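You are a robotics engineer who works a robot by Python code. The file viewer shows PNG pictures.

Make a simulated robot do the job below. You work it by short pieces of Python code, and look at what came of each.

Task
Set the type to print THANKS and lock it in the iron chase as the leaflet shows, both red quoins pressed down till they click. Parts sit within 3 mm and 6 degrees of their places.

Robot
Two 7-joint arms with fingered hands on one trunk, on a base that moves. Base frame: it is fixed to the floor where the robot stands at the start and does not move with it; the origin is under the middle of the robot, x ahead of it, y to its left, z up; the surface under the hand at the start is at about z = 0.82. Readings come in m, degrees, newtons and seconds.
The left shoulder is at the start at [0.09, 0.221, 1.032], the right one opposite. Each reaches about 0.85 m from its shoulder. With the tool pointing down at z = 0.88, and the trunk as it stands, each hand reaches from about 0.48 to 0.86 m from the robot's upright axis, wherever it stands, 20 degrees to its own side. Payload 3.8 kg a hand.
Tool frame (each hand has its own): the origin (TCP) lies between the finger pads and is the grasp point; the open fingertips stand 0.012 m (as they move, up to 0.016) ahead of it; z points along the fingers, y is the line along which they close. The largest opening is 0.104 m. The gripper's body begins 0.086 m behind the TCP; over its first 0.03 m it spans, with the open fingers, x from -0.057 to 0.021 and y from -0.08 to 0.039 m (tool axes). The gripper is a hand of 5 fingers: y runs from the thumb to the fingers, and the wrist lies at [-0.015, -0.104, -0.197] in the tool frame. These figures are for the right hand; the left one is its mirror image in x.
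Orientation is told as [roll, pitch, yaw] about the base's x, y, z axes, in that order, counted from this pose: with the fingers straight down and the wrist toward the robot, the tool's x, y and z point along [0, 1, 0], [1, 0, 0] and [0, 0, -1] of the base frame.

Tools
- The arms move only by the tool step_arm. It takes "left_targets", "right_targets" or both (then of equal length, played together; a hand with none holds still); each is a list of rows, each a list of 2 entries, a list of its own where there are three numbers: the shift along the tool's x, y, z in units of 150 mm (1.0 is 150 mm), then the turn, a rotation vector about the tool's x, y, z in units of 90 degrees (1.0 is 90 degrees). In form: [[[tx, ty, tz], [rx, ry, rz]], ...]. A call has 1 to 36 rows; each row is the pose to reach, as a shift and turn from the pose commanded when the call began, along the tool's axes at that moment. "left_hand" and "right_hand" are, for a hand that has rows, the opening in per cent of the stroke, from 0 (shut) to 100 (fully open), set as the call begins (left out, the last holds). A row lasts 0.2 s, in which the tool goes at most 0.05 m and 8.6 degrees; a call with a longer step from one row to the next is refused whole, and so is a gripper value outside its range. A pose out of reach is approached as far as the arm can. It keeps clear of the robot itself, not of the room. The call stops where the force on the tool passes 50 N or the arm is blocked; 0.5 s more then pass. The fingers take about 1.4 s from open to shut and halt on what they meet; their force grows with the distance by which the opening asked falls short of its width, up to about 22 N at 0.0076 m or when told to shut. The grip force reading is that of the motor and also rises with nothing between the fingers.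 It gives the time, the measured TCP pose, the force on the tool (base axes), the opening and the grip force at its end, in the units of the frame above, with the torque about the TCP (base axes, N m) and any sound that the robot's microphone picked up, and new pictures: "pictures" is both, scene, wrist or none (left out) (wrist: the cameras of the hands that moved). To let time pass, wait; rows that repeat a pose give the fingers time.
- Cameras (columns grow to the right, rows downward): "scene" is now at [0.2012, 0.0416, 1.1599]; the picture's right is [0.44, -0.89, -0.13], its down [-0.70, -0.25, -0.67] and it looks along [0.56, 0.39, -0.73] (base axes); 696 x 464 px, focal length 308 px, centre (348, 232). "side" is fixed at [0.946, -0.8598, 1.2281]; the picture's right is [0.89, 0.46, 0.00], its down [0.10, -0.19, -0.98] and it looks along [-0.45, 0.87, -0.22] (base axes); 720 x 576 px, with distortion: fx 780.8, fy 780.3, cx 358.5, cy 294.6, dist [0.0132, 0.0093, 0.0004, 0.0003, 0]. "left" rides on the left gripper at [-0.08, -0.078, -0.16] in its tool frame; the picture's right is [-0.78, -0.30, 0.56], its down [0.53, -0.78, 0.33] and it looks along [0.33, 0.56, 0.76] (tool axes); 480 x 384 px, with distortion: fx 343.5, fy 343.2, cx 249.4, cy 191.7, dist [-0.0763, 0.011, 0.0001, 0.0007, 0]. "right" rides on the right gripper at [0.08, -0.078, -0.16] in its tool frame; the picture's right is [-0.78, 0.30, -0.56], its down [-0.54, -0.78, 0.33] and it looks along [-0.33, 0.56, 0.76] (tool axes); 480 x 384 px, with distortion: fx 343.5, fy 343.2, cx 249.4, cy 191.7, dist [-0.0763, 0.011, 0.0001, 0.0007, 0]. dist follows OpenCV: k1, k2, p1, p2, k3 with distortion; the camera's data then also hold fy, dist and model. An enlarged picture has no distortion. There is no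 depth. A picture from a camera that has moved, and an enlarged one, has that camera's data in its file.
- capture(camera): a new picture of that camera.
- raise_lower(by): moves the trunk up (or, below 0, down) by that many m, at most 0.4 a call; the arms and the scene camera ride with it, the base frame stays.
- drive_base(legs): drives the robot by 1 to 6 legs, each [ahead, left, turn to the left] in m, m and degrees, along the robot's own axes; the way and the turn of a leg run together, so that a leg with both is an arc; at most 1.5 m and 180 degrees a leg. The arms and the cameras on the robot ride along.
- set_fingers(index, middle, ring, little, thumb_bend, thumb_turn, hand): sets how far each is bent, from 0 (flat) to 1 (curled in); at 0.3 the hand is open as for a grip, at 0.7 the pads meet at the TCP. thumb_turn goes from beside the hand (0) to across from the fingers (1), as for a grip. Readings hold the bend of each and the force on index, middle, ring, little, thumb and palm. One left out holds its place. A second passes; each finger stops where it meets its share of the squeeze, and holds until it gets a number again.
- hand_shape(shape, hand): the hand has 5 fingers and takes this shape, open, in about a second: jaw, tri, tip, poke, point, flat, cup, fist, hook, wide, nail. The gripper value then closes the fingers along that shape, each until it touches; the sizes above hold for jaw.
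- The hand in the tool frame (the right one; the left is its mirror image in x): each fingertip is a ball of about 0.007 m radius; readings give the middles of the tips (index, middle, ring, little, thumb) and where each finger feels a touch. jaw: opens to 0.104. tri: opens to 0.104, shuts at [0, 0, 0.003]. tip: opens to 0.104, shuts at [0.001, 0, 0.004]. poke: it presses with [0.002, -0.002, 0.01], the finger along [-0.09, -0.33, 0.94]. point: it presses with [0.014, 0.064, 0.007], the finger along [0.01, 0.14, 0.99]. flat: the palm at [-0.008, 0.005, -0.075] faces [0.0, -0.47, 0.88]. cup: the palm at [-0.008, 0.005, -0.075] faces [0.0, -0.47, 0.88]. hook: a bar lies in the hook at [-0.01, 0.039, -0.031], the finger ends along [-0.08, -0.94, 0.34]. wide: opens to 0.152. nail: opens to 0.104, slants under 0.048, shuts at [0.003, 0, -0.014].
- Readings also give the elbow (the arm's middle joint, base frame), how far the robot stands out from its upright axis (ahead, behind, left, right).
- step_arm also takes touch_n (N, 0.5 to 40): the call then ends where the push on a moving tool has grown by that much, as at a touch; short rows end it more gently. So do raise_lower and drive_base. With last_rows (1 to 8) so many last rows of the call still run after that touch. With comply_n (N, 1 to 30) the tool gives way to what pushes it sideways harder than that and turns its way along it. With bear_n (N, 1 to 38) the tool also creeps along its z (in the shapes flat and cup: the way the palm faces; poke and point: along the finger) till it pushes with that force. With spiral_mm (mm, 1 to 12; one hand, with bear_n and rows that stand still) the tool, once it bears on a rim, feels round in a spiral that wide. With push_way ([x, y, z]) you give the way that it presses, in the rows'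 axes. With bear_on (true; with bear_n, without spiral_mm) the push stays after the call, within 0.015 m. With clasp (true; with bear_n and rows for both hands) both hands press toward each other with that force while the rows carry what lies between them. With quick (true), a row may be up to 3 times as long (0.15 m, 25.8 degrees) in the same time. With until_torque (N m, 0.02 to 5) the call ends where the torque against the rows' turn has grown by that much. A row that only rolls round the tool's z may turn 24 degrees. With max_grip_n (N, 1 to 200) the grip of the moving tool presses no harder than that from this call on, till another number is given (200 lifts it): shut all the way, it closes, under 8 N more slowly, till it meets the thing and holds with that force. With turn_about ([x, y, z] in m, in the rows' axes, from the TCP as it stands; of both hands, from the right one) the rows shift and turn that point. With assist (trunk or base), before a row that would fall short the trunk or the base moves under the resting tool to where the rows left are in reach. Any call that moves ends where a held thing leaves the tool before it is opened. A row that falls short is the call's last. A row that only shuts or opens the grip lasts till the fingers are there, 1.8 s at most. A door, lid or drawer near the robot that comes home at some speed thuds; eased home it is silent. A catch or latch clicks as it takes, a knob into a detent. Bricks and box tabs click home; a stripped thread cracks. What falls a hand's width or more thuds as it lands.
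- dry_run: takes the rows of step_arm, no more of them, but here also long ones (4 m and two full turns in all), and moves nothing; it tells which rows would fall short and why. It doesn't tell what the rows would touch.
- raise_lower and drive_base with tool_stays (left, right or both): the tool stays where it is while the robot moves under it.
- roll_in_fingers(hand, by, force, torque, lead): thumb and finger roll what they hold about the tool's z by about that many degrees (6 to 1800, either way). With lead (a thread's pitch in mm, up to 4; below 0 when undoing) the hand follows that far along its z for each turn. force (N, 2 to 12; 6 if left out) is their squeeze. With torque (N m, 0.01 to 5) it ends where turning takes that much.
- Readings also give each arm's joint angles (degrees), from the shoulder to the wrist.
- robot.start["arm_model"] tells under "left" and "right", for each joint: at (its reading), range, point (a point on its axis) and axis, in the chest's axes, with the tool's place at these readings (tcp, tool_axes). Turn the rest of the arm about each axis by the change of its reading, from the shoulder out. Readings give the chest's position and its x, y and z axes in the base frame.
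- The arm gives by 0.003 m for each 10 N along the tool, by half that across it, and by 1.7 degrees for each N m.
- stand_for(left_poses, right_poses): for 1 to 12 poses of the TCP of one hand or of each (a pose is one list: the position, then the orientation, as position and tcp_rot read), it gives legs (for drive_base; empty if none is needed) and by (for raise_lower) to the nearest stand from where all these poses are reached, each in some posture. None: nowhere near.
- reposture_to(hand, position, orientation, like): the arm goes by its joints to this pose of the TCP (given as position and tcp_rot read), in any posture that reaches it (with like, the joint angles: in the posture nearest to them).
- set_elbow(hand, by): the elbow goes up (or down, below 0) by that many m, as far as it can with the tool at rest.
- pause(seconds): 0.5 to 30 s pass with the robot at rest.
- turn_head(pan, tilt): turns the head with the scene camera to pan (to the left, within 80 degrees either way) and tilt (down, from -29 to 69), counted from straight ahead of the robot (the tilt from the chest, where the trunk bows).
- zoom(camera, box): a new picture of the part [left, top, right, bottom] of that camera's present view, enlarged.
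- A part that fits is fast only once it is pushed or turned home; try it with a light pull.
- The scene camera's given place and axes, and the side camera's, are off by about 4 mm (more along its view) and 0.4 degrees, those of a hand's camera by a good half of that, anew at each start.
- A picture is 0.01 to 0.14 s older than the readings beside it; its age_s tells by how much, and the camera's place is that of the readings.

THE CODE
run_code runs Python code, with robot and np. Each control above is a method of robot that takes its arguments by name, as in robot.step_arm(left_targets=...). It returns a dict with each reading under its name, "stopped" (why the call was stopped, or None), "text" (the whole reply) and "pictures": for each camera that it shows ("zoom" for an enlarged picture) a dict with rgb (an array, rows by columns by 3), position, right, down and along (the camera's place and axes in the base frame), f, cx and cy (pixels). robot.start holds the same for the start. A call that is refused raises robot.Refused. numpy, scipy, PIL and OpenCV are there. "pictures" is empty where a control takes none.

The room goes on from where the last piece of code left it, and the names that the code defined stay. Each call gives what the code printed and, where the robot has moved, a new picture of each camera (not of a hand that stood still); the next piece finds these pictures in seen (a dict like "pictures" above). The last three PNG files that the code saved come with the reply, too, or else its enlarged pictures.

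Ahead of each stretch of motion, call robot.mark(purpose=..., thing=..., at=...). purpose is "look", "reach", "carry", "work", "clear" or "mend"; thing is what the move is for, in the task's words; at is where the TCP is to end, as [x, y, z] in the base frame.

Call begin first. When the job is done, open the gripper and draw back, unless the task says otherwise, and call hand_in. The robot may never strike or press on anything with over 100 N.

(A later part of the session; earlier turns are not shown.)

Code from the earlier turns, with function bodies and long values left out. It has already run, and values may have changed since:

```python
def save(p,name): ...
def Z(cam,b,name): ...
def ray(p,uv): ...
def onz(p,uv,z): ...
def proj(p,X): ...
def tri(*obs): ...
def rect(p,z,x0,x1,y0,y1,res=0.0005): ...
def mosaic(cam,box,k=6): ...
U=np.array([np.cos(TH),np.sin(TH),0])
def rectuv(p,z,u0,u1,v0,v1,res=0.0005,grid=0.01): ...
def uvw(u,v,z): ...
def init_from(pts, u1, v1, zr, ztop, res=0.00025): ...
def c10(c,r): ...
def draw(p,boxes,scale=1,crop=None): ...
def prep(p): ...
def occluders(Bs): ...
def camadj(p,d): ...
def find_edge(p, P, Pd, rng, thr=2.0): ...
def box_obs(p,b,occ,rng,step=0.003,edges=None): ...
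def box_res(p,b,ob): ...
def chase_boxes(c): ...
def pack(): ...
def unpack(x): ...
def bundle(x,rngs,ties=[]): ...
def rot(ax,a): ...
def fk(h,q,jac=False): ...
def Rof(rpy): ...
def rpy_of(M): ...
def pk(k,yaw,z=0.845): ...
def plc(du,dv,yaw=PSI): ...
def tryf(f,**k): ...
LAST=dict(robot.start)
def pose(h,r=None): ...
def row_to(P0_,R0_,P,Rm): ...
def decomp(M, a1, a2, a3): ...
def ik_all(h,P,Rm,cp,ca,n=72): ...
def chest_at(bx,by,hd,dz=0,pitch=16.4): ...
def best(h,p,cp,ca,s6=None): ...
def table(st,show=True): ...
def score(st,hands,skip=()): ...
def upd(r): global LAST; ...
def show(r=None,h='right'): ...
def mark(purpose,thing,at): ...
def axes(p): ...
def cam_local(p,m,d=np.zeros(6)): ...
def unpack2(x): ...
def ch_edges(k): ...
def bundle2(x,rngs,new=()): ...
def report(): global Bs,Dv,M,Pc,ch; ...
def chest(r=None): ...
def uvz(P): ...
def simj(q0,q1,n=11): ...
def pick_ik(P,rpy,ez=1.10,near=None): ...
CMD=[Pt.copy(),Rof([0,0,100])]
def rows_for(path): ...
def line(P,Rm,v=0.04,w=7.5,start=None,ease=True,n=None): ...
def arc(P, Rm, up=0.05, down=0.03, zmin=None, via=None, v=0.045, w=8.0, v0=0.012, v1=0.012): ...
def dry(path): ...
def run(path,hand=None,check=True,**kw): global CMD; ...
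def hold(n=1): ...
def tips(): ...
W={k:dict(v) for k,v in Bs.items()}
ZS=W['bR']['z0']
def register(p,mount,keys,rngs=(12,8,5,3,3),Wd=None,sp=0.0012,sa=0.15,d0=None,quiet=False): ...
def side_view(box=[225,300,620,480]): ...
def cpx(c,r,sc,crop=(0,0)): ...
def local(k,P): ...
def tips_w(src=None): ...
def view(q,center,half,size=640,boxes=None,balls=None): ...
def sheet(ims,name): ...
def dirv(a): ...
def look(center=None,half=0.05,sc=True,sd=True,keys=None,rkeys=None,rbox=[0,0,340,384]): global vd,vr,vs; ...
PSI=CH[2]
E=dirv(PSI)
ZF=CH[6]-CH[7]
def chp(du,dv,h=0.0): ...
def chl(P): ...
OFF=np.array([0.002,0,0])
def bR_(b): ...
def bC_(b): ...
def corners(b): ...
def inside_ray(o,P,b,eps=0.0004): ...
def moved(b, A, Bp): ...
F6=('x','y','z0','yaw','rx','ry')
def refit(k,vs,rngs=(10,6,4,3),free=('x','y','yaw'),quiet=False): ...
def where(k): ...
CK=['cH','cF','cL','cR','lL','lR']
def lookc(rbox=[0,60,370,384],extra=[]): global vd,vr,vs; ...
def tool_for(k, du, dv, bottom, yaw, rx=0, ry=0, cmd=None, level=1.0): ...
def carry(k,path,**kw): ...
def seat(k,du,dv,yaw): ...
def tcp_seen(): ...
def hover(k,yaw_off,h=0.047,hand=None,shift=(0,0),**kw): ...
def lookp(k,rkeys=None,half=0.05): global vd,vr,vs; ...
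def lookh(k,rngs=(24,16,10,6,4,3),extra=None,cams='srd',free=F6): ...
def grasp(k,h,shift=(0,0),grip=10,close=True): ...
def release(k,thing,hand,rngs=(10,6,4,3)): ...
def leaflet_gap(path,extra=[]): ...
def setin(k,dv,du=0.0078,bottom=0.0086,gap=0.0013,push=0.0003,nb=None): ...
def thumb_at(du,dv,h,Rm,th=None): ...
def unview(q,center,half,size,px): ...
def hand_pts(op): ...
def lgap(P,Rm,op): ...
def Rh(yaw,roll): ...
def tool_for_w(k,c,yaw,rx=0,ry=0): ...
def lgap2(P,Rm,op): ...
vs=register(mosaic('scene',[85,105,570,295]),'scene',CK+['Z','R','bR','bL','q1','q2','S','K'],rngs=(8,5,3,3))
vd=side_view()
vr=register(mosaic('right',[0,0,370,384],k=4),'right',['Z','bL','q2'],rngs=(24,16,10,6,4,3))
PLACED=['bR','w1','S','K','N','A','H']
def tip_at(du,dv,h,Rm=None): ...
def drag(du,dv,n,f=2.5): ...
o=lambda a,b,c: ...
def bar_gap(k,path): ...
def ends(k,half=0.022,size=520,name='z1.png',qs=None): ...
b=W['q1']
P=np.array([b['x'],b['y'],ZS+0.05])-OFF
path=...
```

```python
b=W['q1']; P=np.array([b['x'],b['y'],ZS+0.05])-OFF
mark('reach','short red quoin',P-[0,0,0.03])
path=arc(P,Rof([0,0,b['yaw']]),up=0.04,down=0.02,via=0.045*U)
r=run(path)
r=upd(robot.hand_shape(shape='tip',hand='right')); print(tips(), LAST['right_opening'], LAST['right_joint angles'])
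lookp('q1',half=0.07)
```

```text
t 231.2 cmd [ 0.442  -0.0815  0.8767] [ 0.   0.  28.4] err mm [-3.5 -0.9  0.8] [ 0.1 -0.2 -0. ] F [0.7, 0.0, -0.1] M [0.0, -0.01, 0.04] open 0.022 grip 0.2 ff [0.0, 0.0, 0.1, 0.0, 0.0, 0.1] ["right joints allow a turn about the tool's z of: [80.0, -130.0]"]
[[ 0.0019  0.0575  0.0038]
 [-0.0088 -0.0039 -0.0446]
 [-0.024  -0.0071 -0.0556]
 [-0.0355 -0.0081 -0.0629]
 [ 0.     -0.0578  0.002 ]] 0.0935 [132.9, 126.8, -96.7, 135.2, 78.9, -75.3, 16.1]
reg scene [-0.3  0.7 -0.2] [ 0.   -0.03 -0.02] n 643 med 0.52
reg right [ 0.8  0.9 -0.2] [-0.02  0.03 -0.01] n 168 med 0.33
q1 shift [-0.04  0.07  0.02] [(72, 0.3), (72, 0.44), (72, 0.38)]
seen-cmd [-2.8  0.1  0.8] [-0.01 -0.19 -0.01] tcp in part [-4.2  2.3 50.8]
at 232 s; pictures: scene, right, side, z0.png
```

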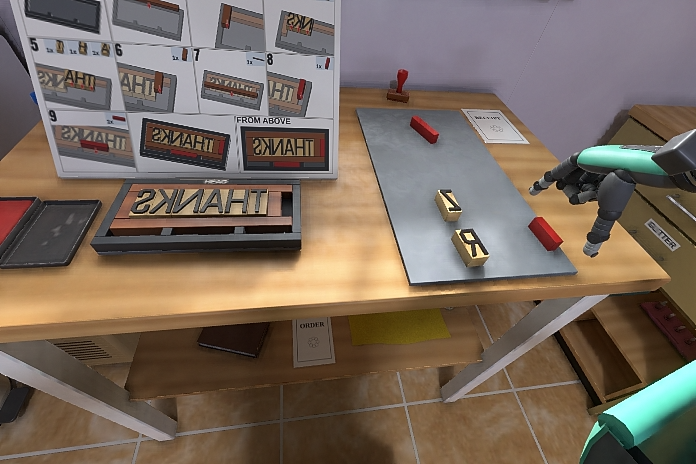

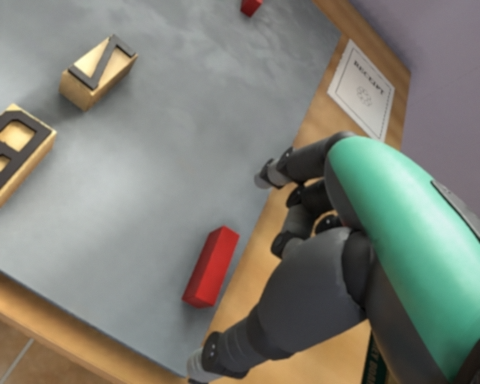

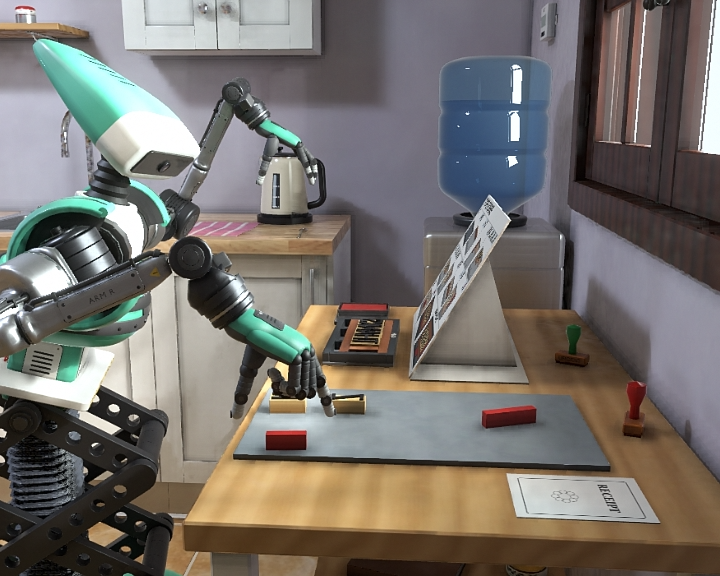

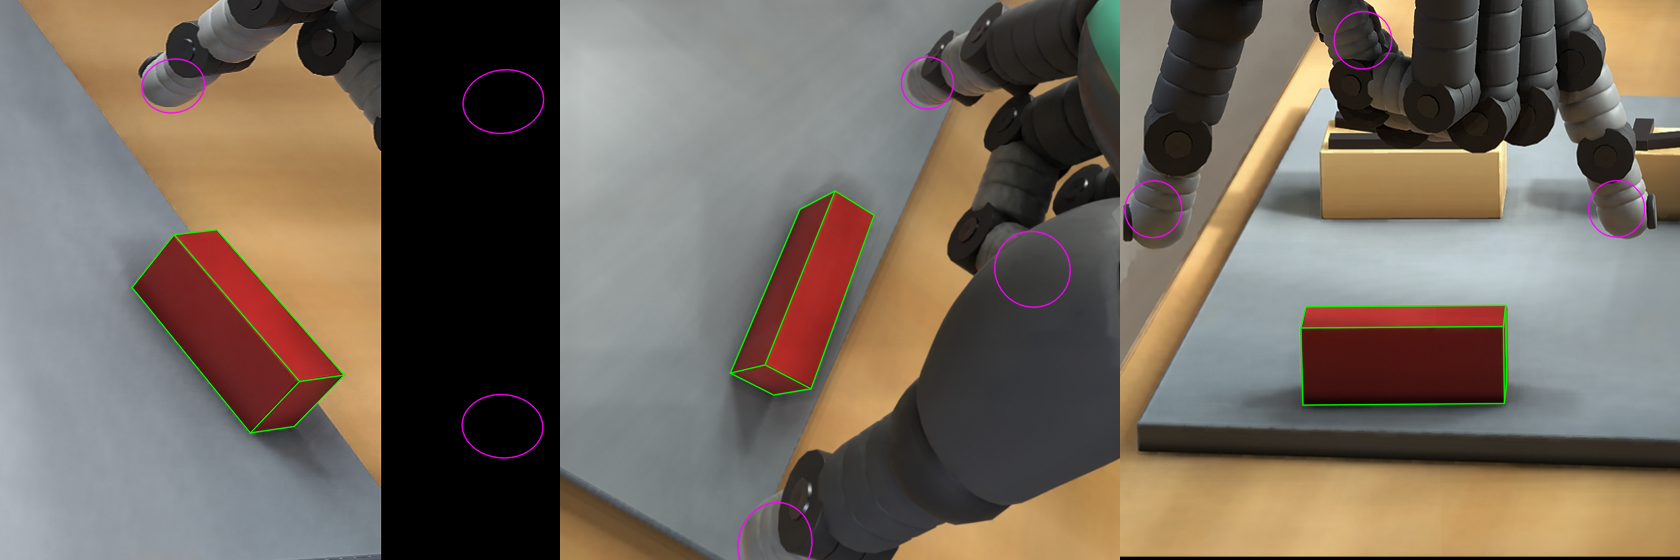

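```python
b=W['q1']; T_=tcp_seen()
tgt=np.array([b['x'],b['y'],ZS+0.0208])-0.0008*dirv(b['yaw']+90); P=tgt-(T_[0]-CMD[0])
mark('reach','short red quoin',P)
r=run(line(P,CMD[1],n=4),hand=63); print(tips()[[0,4]])
lookp('q1')
```

```text
t 233.5 cmd [ 0.4471 -0.0822  0.8467] [ 0.   0.  28.4] err mm [-2.1  0.3  0.6] [ 0.  -0.2 -0. ] F [0.0, 0.4, 0.7] M [0.01, 0.01, -0.01] open 0.0633 grip 0.0 ff [0.1, 0.0, 0.0, 0.0, 0.0, 0.0] ["right joints allow a turn about the tool's z of: [80.0, -140.0]"]
[[-0.0002  0.0401  0.0042]
 [ 0.0006 -0.0393  0.0034]]
reg scene [-0.   0.6 -0.3] [-0.01 -0.01 -0.02] n 646 med 0.5
reg right [ 0.6  1.4 -0.2] [-0.03  0.04  0.05] n 139 med 0.38
q1 shift [-0.    0.07 -0.22] [(72, 0.27), (71, 0.48), (72, 0.52)]
seen-cmd [-1.6  1.8  0.4] [-0.02 -0.19  0.05] tcp in part [ 1.9  0.  20.4]
at 234 s; pictures: scene, right, side, z0.png
```

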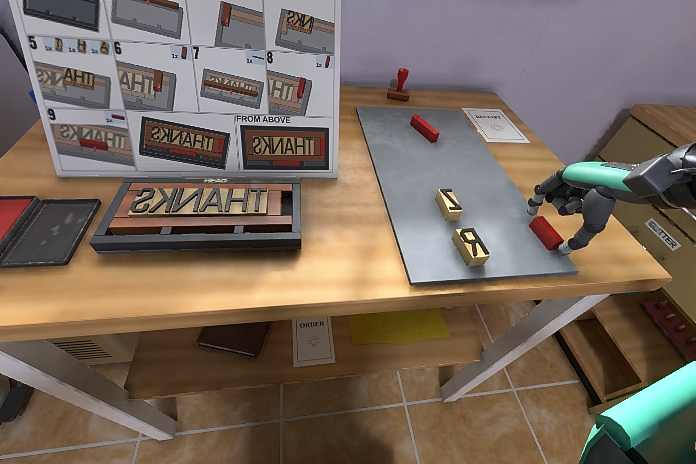

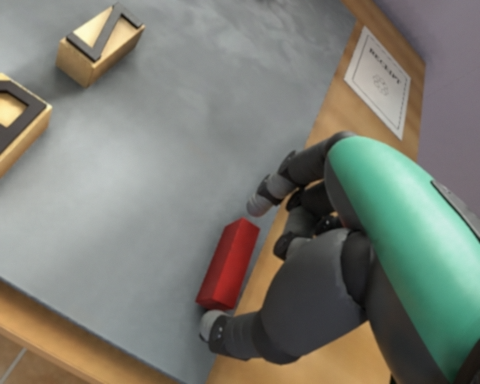

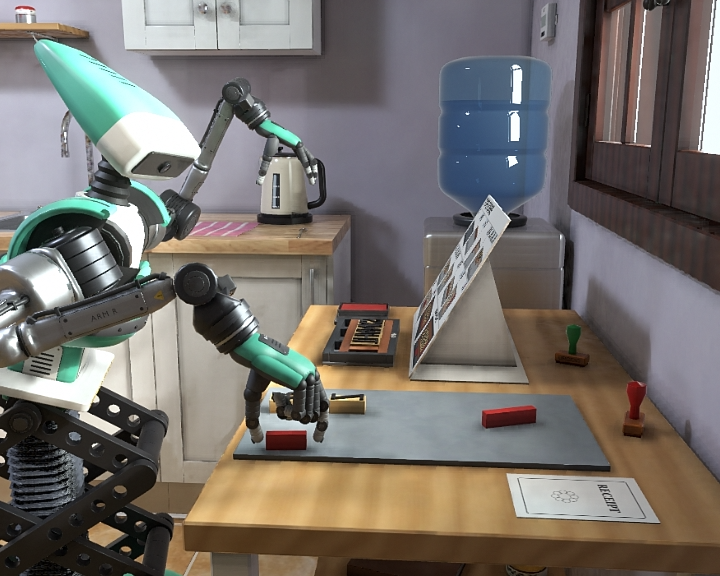

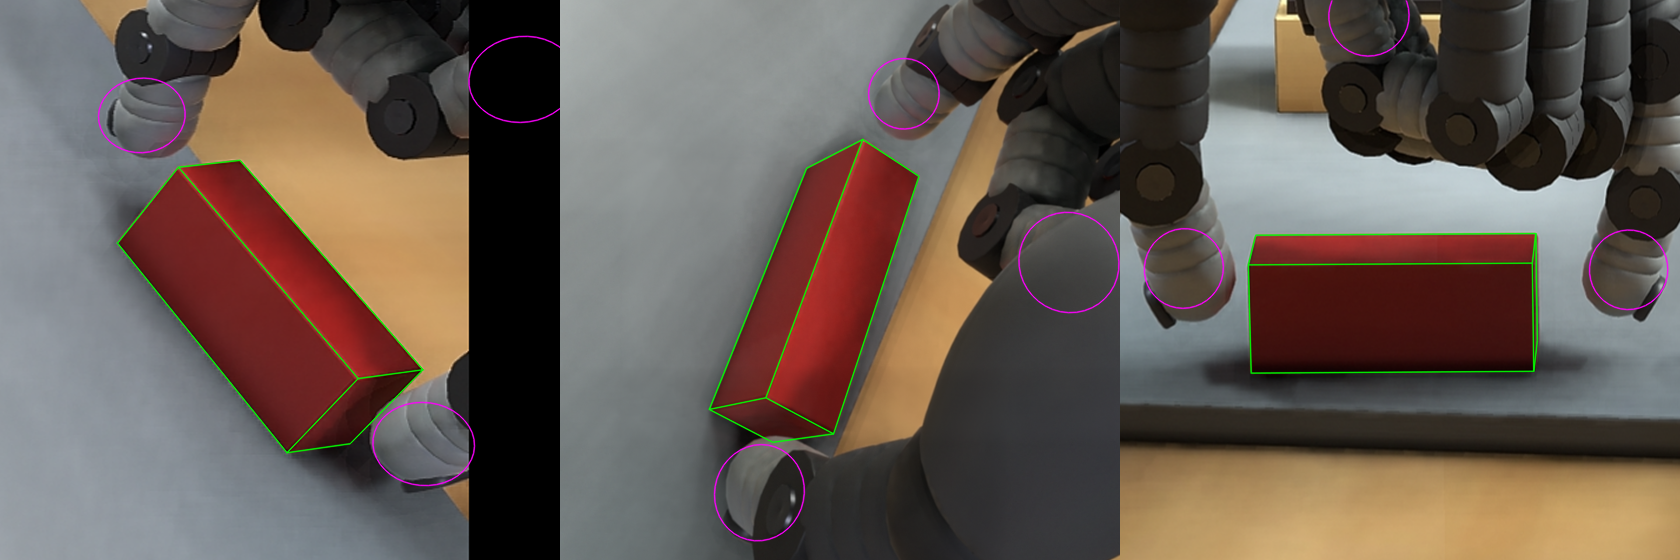

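```python
P=CMD[0]-0.0022*dirv(W['q1']['yaw'])+[0,0,0.0008]
r=run([(P,CMD[1])]*3,hand=0,max_grip_n=10); print(tips()[[0,4]], LAST['right_touch'])
lookp('q1')
```

```text
t 234.6 cmd [ 0.4452 -0.0833  0.8475] [ 0.   0.  28.4] err mm [-2.  -0.1  0.2] [ 0.  -0.2 -0. ] F [-0.9, 0.0, -0.1] M [-0.03, 0.01, 0.02] open 0.0474 grip 10.5 ff [1.9, 0.1, 0.0, 0.0, 1.7, 0.1] ["right joints allow a turn about the tool's z of: [80.0, -140.0]"]
[[-0.0007  0.0293  0.0039]
 [ 0.0002 -0.0343  0.0028]] [[0.0007, 0.0233, 0.003], None, None, None, [0.0, -0.0282, 0.0037]]
reg scene [-0.3  0.6 -0.2] [-0.01 -0.03 -0.02] n 644 med 0.49
reg right [0.6 1.8 0.2] [-0.08  0.02  0.17] n 128 med 0.52
q1 shift [-0.78 -0.36 -0.18] [(71, 0.47), (69, 0.54), (70, 0.57)]
seen-cmd [-1.3  1.7  0.5] [-0.08 -0.2   0.16] tcp in part [ 0.7 -0.2 21.3]
at 235 s; pictures: scene, right, side, z0.png
```

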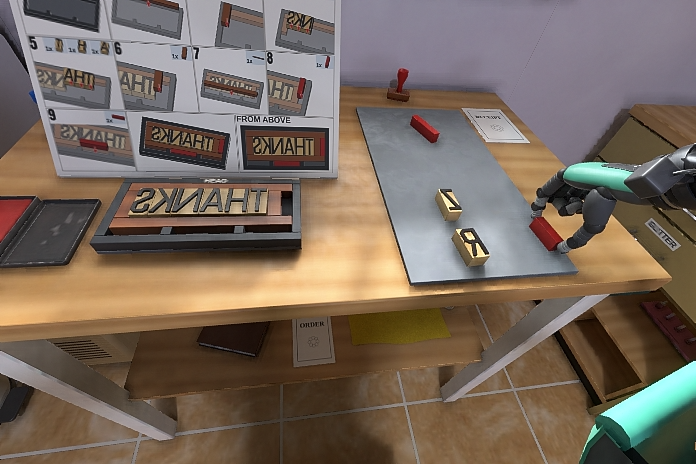

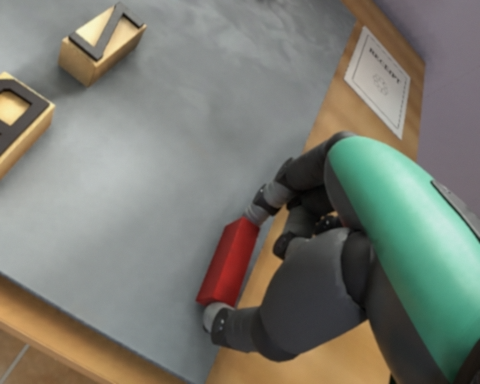

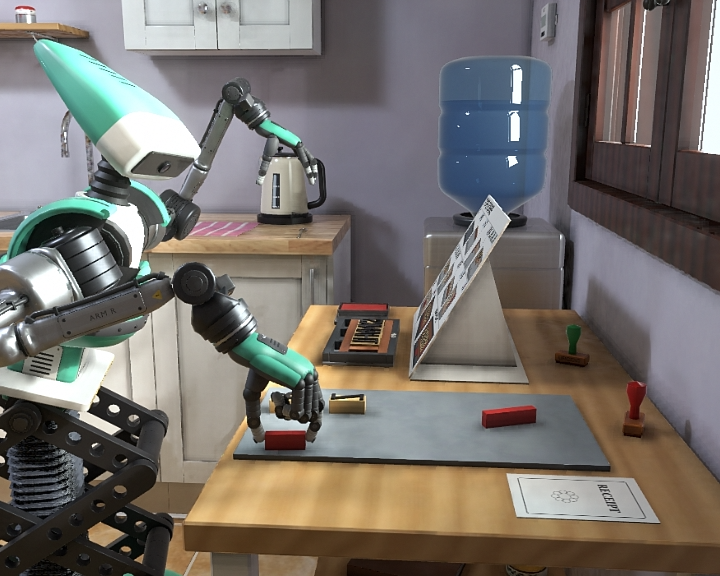

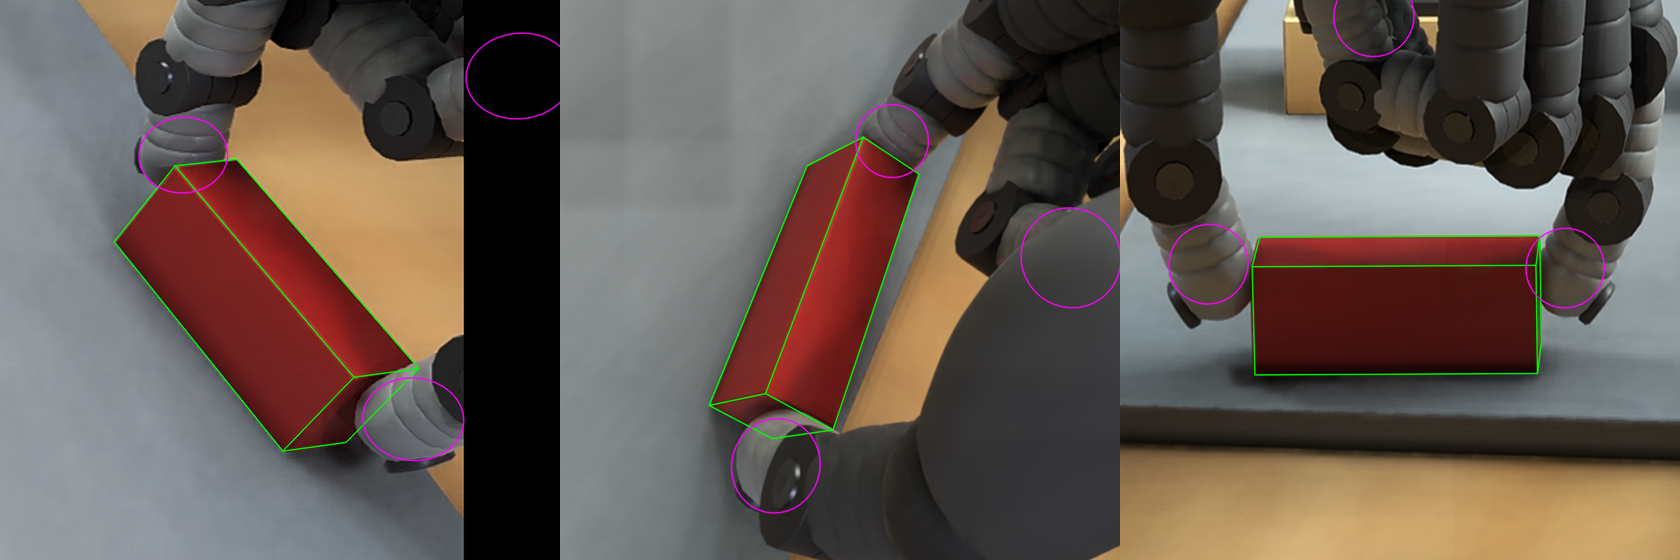

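```python
W['q1'].update(rx=0.,ry=0.)
Pt,Rt=tool_for('q1',0.0073,-0.1048,0.021,0)
path=arc(Pt,Rt,up=0.05,down=0.02,via=0.035*U); print(len(path),dry(path),[round(lgap2(p,r_,0.05)*1000) for p,r_ in path])
mark('carry','short red quoin',Pt)
r=carry('q1',path); print(tips()[[0,4]],LAST['right_touch'])
lookh('q1')
```

```text
12 every row is in reach [297, 285, 244, 201, 159, 117, 80, 55, 53, 56, 55, 47]
t 238.3 cmd [0.3625 0.2967 0.8683] [ 0.   0.  22.1] err mm [-1.6 -1.1  2.7] [ 0.1 -0.1  0. ] F [-0.5, 0.4, -0.5] M [0.01, -0.01, 0.0] open 0.0437 grip 10.1 ff [9.4, 0.0, 0.0, 0.1, 9.3, 0.1] ["right joints allow a turn about the tool's z of: [120.0, -230.0]"]
[[ 0.0013  0.0273  0.0042]
 [-0.0005 -0.0328  0.003 ]] [[0.0003, 0.0233, 0.0042], None, None, None, [-0.0004, -0.0279, 0.0037]]
reg scene [-0.6  0.5 -0.5] [ 0.01 -0.08 -0.01] n 573 med 0.52
reg right [ 0.1  0.5 -0.4] [-0.03  0.05  0.03] n 293 med 0.8
q1 shift [-0.68 -1.32  1.22  0.64 -0.9   0.29] [(34, 0.97), (66, 0.63), (69, 0.62)]
q1: du 6.2 dv -105.8 yaw 0.6 rx -0.9 ry 0.3 | u -19.1..31.4 v -113.0..-98.5 bottom 22.0..22.5
seen-cmd [-1.6 -0.7  2.3] tcp in chase [   6.5 -107.4   44.1]
at 238 s; pictures: scene, right, side, z0.png
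```

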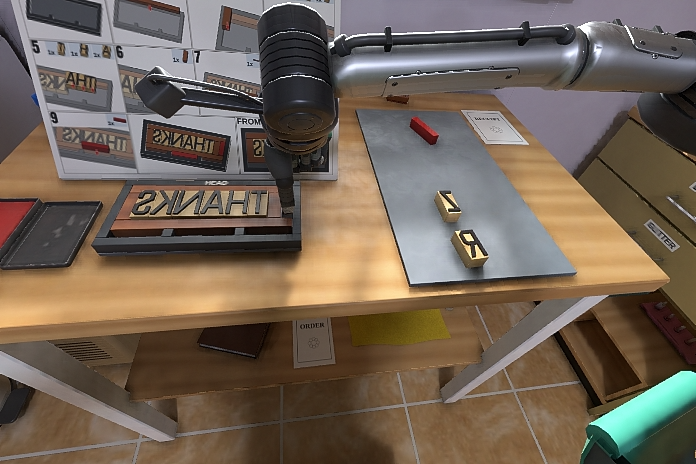

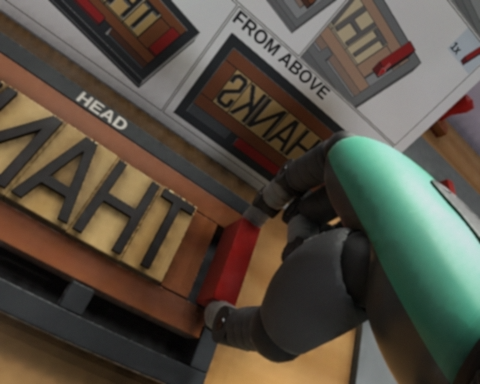

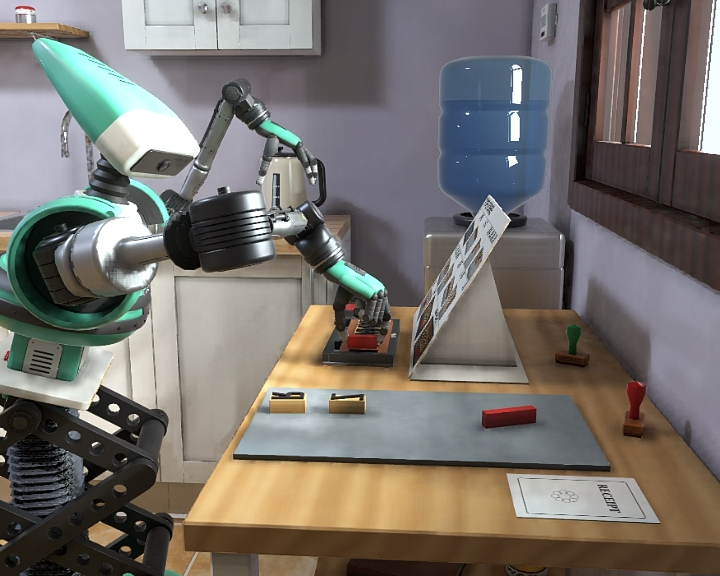

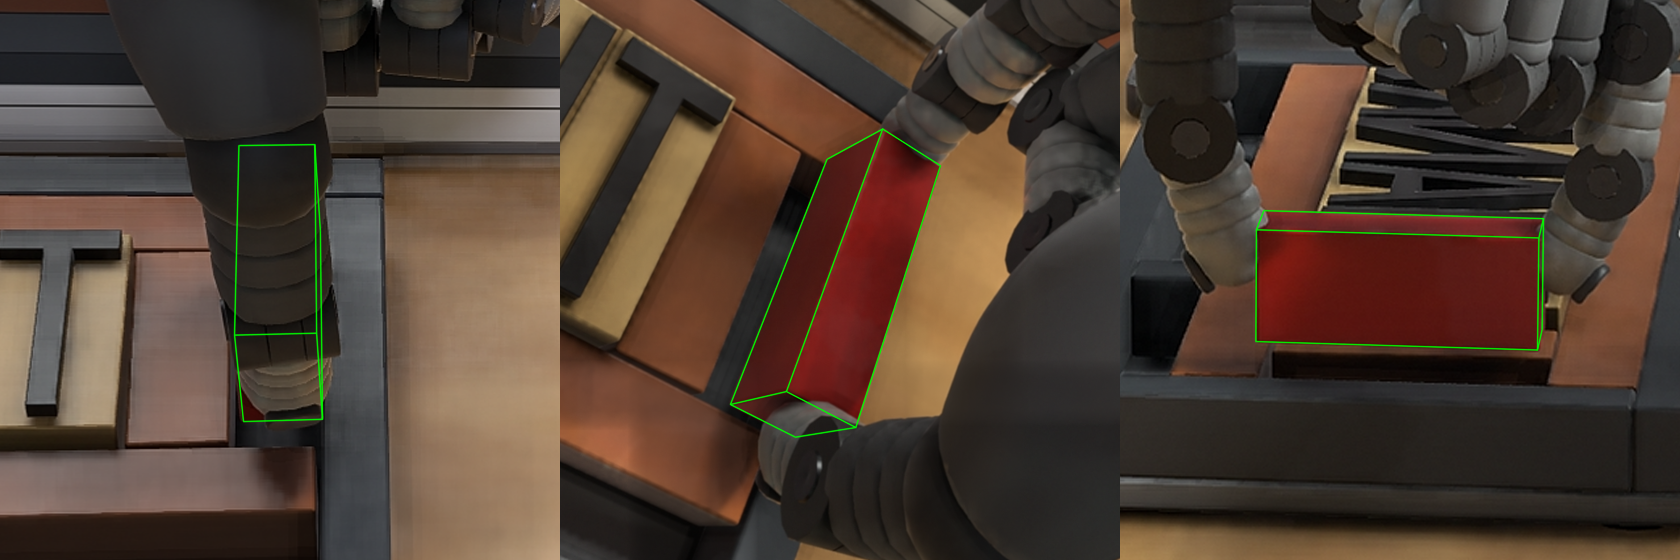

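```python
Pt,Rt=tool_for('q1',0.0072,-0.1048,0.0168,0,level=0.5)
mark('carry','short red quoin',Pt)
r=carry('q1',line(Pt,Rt,n=2))
lookh('q1',rngs=(8,5,3))
```

```text
t 239.0 cmd [0.3631 0.2979 0.8629] [ 0.5 -0.1 21.4] err mm [-1.5 -0.9  1.7] [0.1 0.2 0.1] F [-0.3, 0.8, -0.6] M [0.01, 0.01, 0.0] open 0.0437 grip 9.7 ff [9.4, 0.0, 0.0, 0.1, 9.5, 0.0] ["right joints allow a turn about the tool's z of: [100.0, -240.0]"]
reg scene [-0.7  0.6 -0.4] [ 0.   -0.1  -0.02] n 583 med 0.53
reg right [0.3 0.1 1.3] [-0.11 -0.07  0.2 ] n 304 med 0.71
q1 shift [-0.76 -0.34  1.38 -0.14  0.45 -0.37] [(38, 1.32), (66, 1.05), (67, 0.74)]
q1: du 6.4 dv -104.8 yaw -0.1 rx -0.0 ry -0.2 | u -18.8..31.6 v -111.7..-98.0 bottom 18.1..18.3
seen-cmd [-0.8 -0.7  3.3] tcp in chase [   8.2 -106.8   39.7]
at 239 s; pictures: scene, right, side, z0.png
```

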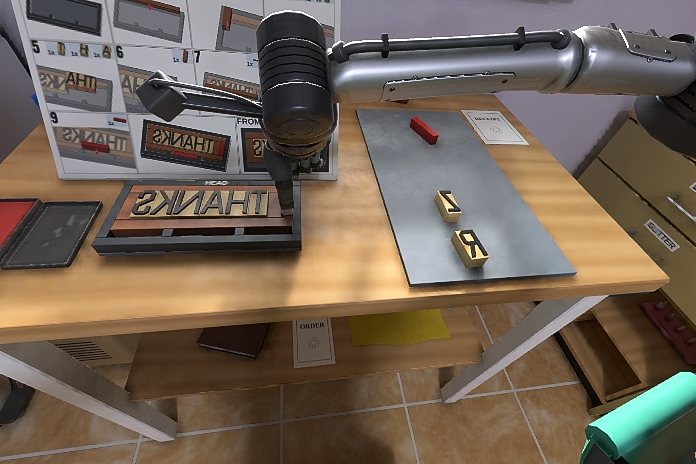

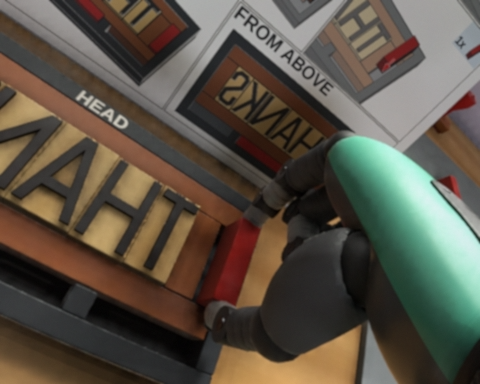

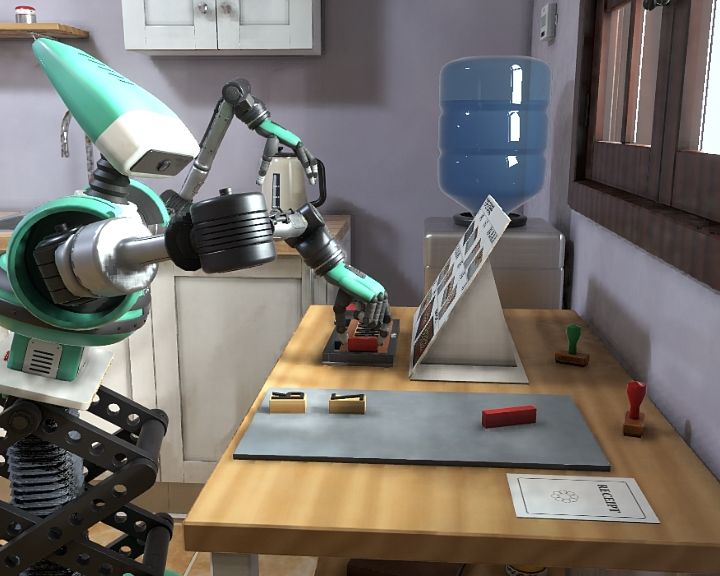

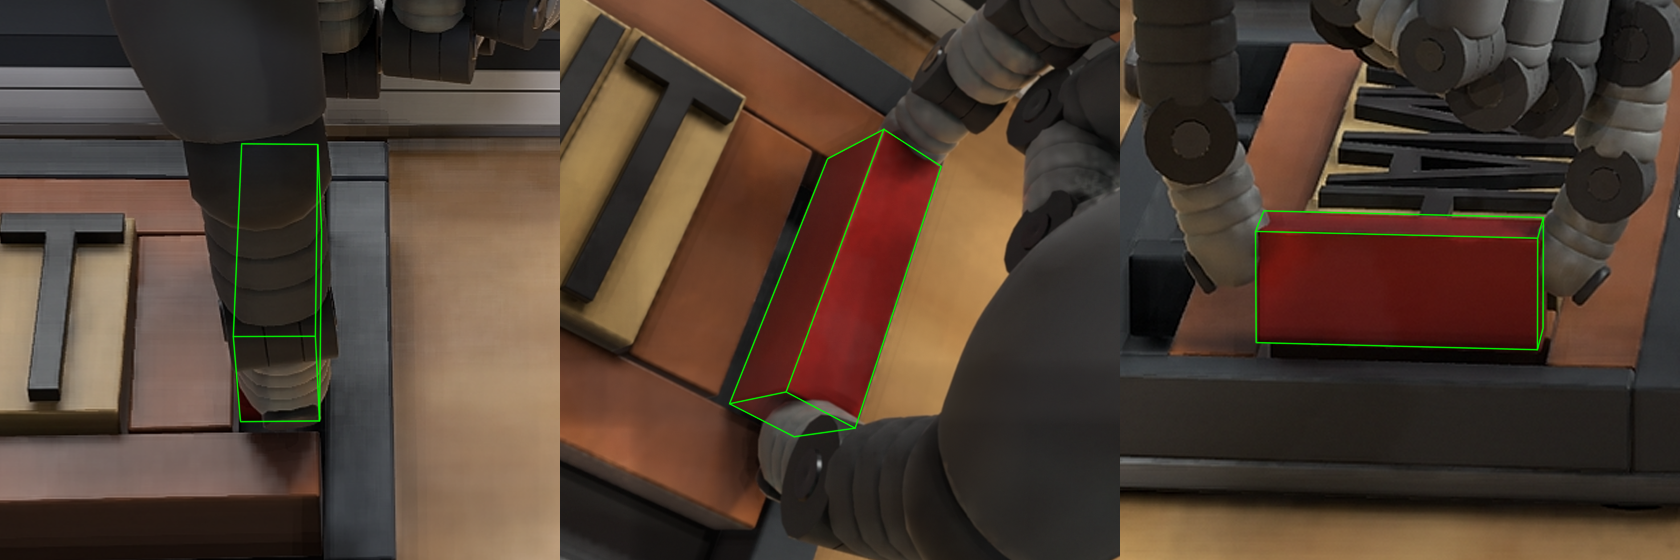

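```python
P1,Rt=tool_for('q1',0.0074,-0.1048,0.0172,0,level=0.0)
P2=P1-[0,0,0.0070]
mark('carry','short red quoin',P2)
r=carry('q1',[(P1,Rt),((P1+P2)/2,Rt),(P2,Rt)],touch_n=3)
lookh('q1',rngs=(8,5,3))
```

```text
t 240.0 cmd [0.364  0.2983 0.8549] [ 0.5 -0.1 21.6] err mm [-2.8 -1.   1.9] [ 0.1  0.1 -0.1] F [-0.3, -0.4, 0.8] M [0.02, 0.0, 0.03] open 0.0437 grip 9.7 ff [9.0, 0.0, 0.0, 0.0, 10.5, 0.0] ["right joints allow a turn about the tool's z of: [100.0, -240.0]"]
reg scene [-0.6  0.7 -0.6] [ 0.01 -0.1  -0.02] n 565 med 0.52
reg right [ 0.5  0.7 -0.5] [-0.03 -0.08  0.03] n 304 med 0.69
q1 shift [ 0.28  0.24 -0.25 -0.23 -1.04  0.43] [(31, 1.41), (67, 0.63), (49, 0.52)]
q1: du 7.8 dv -104.7 yaw -0.2 rx -1.0 ry 0.2 | u -17.4..33.0 v -111.8..-97.6 bottom 9.7..10.2
seen-cmd [-2.1 -0.3  1.6] tcp in chase [   8.2 -106.    30. ]
at 240 s; pictures: scene, right, side, z0.png
```

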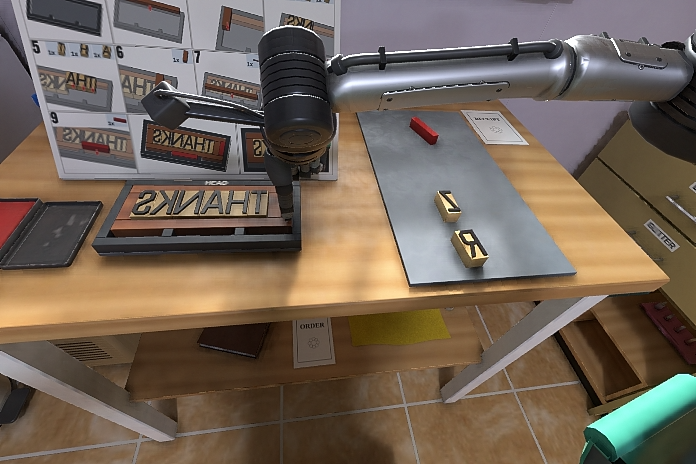

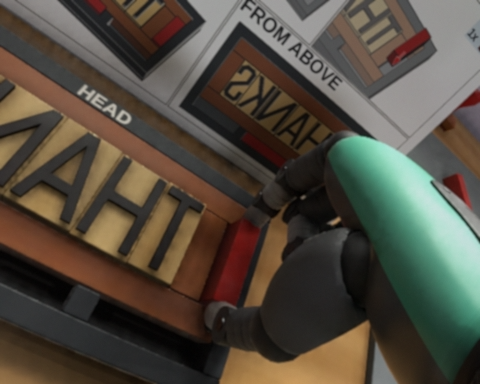

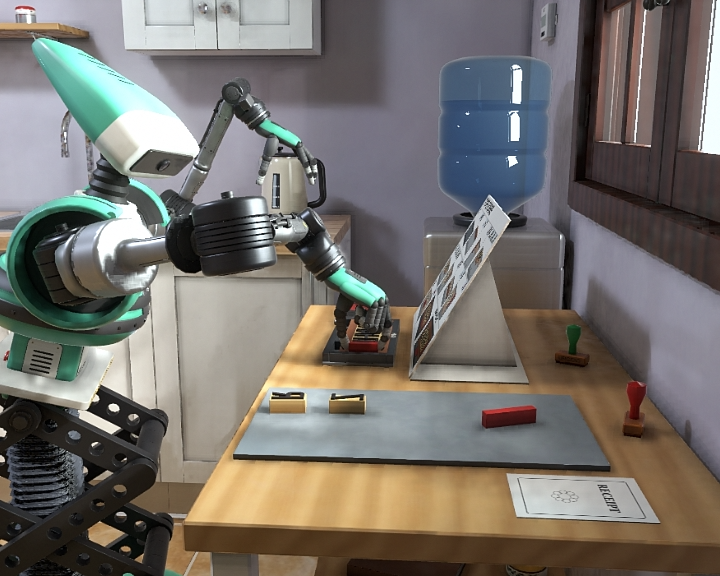

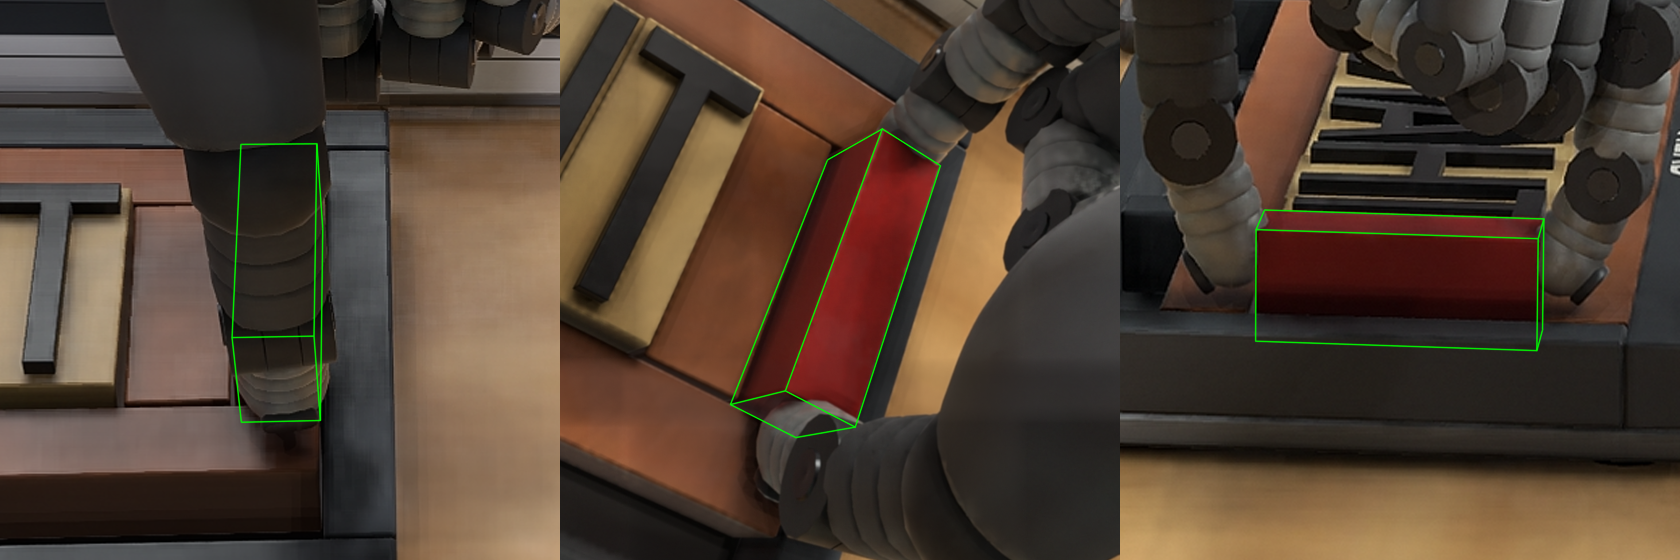

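```python
mark('clear','short red quoin',CMD[0])
r=run([(CMD[0]-0.0003*E,CMD[1])],hand=55)
W['q1'].update(z0=ZF+0.003,rx=0.,ry=0.)
lookh('q1',rngs=(24,16,10,6,4,3))
```

```text
t 241.5 cmd [0.3638 0.2982 0.8549] [ 0.5 -0.1 21.6] err mm [-2.5  0.6  2.1] [ 0.1  0.1 -0.2] F [0.0, 1.1, 0.4] M [0.0, -0.01, 0.01] open 0.0577 grip 0.2 ff [0.0, 0.1, 0.1, 0.0, 0.0, 0.1] ["right joints allow a turn about the tool's z of: [100.0, -240.0]"]
reg scene [-0.6  0.5 -0.5] [ 0.01 -0.1  -0.01] n 569 med 0.54
reg right [ 0.9  1.8 -0.2] [ 0.01 -0.07  0.09] n 288 med 0.62
q1 shift [ -0.67  -0.28   4.03  -1.59 -14.47  -1.36] [(23, 0.77), (56, 2.47), (48, 0.78)]
q1: du 7.0 dv -104.7 yaw -1.8 rx -14.5 ry -1.4 | u -18.5..32.6 v -114.6..-94.7 bottom 5.1..9.6
seen-cmd [-1.3  2.5  2.1] tcp in chase [   9.7 -103.6   30.5]
at 242 s; pictures: scene, right, side, z0.png
```

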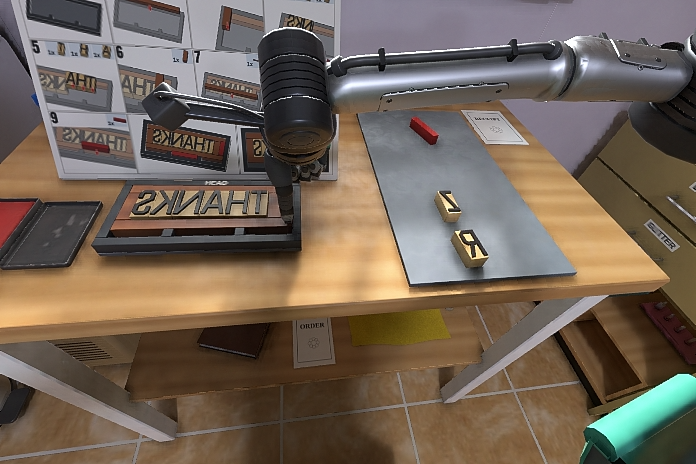

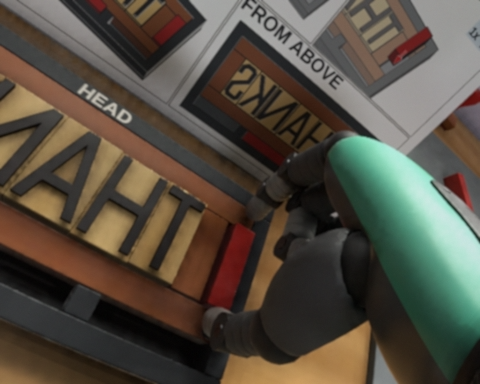

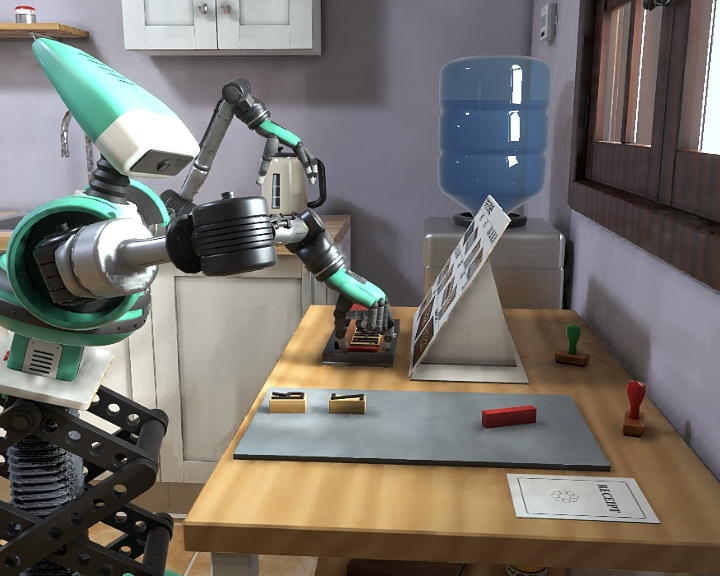

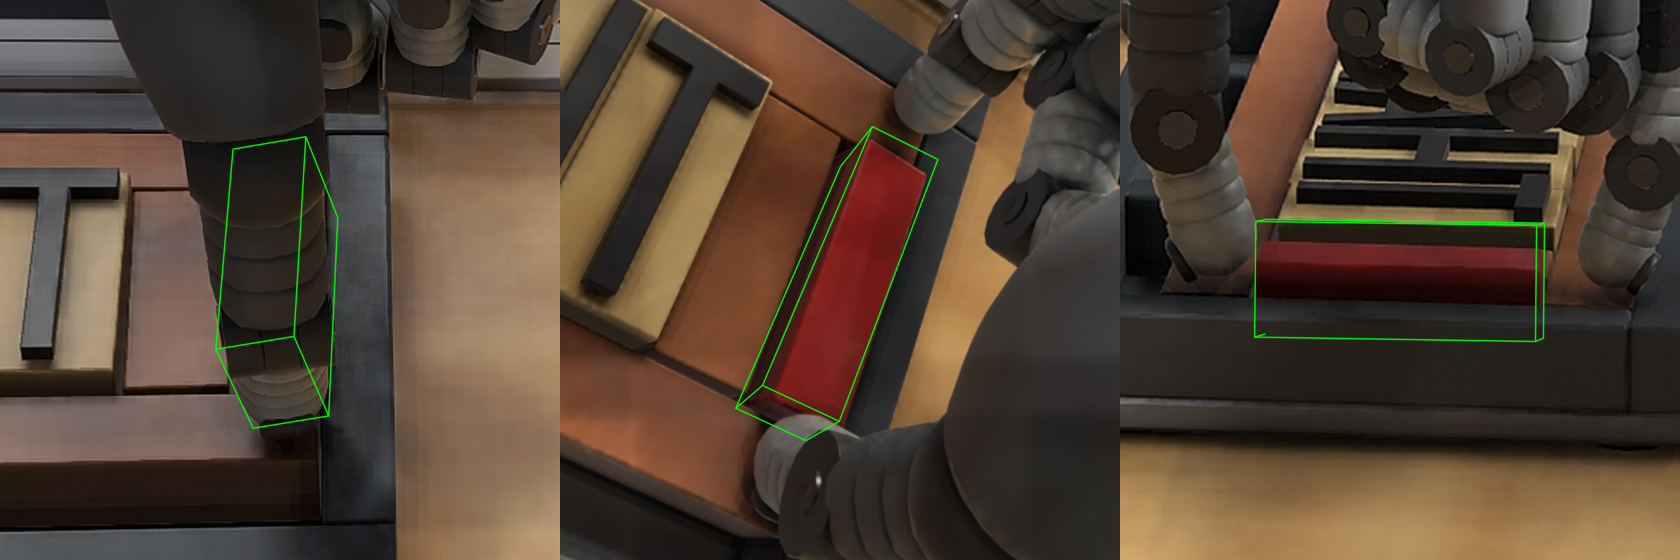

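```python
seat('q1',0.0077,-0.1047,0); W['q1']['z0']=ZF+0.0015
refit('q1',[vr,vd],rngs=(6,4,3),free=('x','y','z0','yaw')); where('q1')
refit('q1',[vr,vd],rngs=(4,3),free=F6); where('q1')
sheet([view(q,bC_(W['q1']),0.04,800,boxes=[W['q1']]) for q in(vr,vd)],'z0.png')
print(robot.start['text'][:1500])
```

```text
q1 shift [-0.24 -0.78  0.03  0.09] [(46, 0.74), (41, 0.25)]
q1: du 7.2 dv -105.3 yaw 0.1 rx 0.0 ry 0.0 | u -18.0..32.3 v -112.2..-98.5 bottom 1.5..1.5
q1 shift [ 0.06 -0.08  0.   -0.   -0.54  0.03] [(46, 0.61), (41, 0.13)]
q1: du 7.2 dv -105.4 yaw 0.1 rx -0.5 ry 0.0 | u -17.9..32.4 v -112.4..-98.5 bottom 1.5..1.6
t: 0.0
left_position: [0.4338, 0.4107, 1.0999]
left_tcp_rot: [0.0, 0.0, 0.0]
left_wrist_force: [0.1, -0.2, 0.2]
left_moment: [0.0, 0.01, 0.0]
left_opening: 0.1037
left_gripper_force: 0.1
left_shape: jaw
left_bend: [0.3, 0.3, 0.3, 0.3, 0.3, 0.97]
left_finger forces: [0.0, 0.0, 0.0, 0.0, 0.1, 0.0]
left_fingertips: [[-0.006, 0.0584, 0.0032], [0.0104, 0.0593, 0.0042], [0.0281, 0.0597, 0.0002], [0.0431, 0.0566, -0.0189], [-0.0003, -0.0587, 0.0021]]
left_joint angles: [76.0, 74.7, -2.5, 108.7, 82.4, -113.9, 20.5]
left_elbow: [0.1729, 0.5017, 1.0166]
right_position: [0.4257, -0.0653, 1.1076]
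right_tcp_rot: [0.0, 0.1, 0.0]
right_wrist_force: [-0.4, 0.2, -1.0]
right_moment: [-0.04, 0.01, 0.0]
right_opening: 0.1037
right_gripper_force: 0.3
right_shape: jaw
right_bend: [0.3, 0.3, 0.3, 0.3, 0.3, 0.97]
right_finger forces: [0.1, 0.0, 0.0, 0.0, 0.1, 0.0]
right_fingertips: [[0.0065, 0.0586, 0.0029], [-0.0113, 0.0596, 0.004], [-0.0276, 0.0588, -0.0003], [-0.0433, 0.0569, -0.0198], [-0.0002, -0.0587, 0.0015]]
right_joint angles: [127.0, 33.9, -58.9, 114.9, -93.9, 115.2, -103.7]
right_elbow: [0.3228, -0.3635, 1.1364]
trunk travel left (down, up): [-0.125, 0.331]
robot x, y, heading: [-0.0002, -0.0001, -0.0]
stands out: [0.51, 0.316, 0.572, 0.433]
chest position: [0.0523, 0.0002, 1.0434]
chest axes: [[0.9593, 0.0, -0.2825], [0.0, 1.0, -0.0001], [0.2825, 0.0001, 0.9593]]
head pan, tilt: [27.4, 33.1]
at 242 s; pictures: z0.png
```

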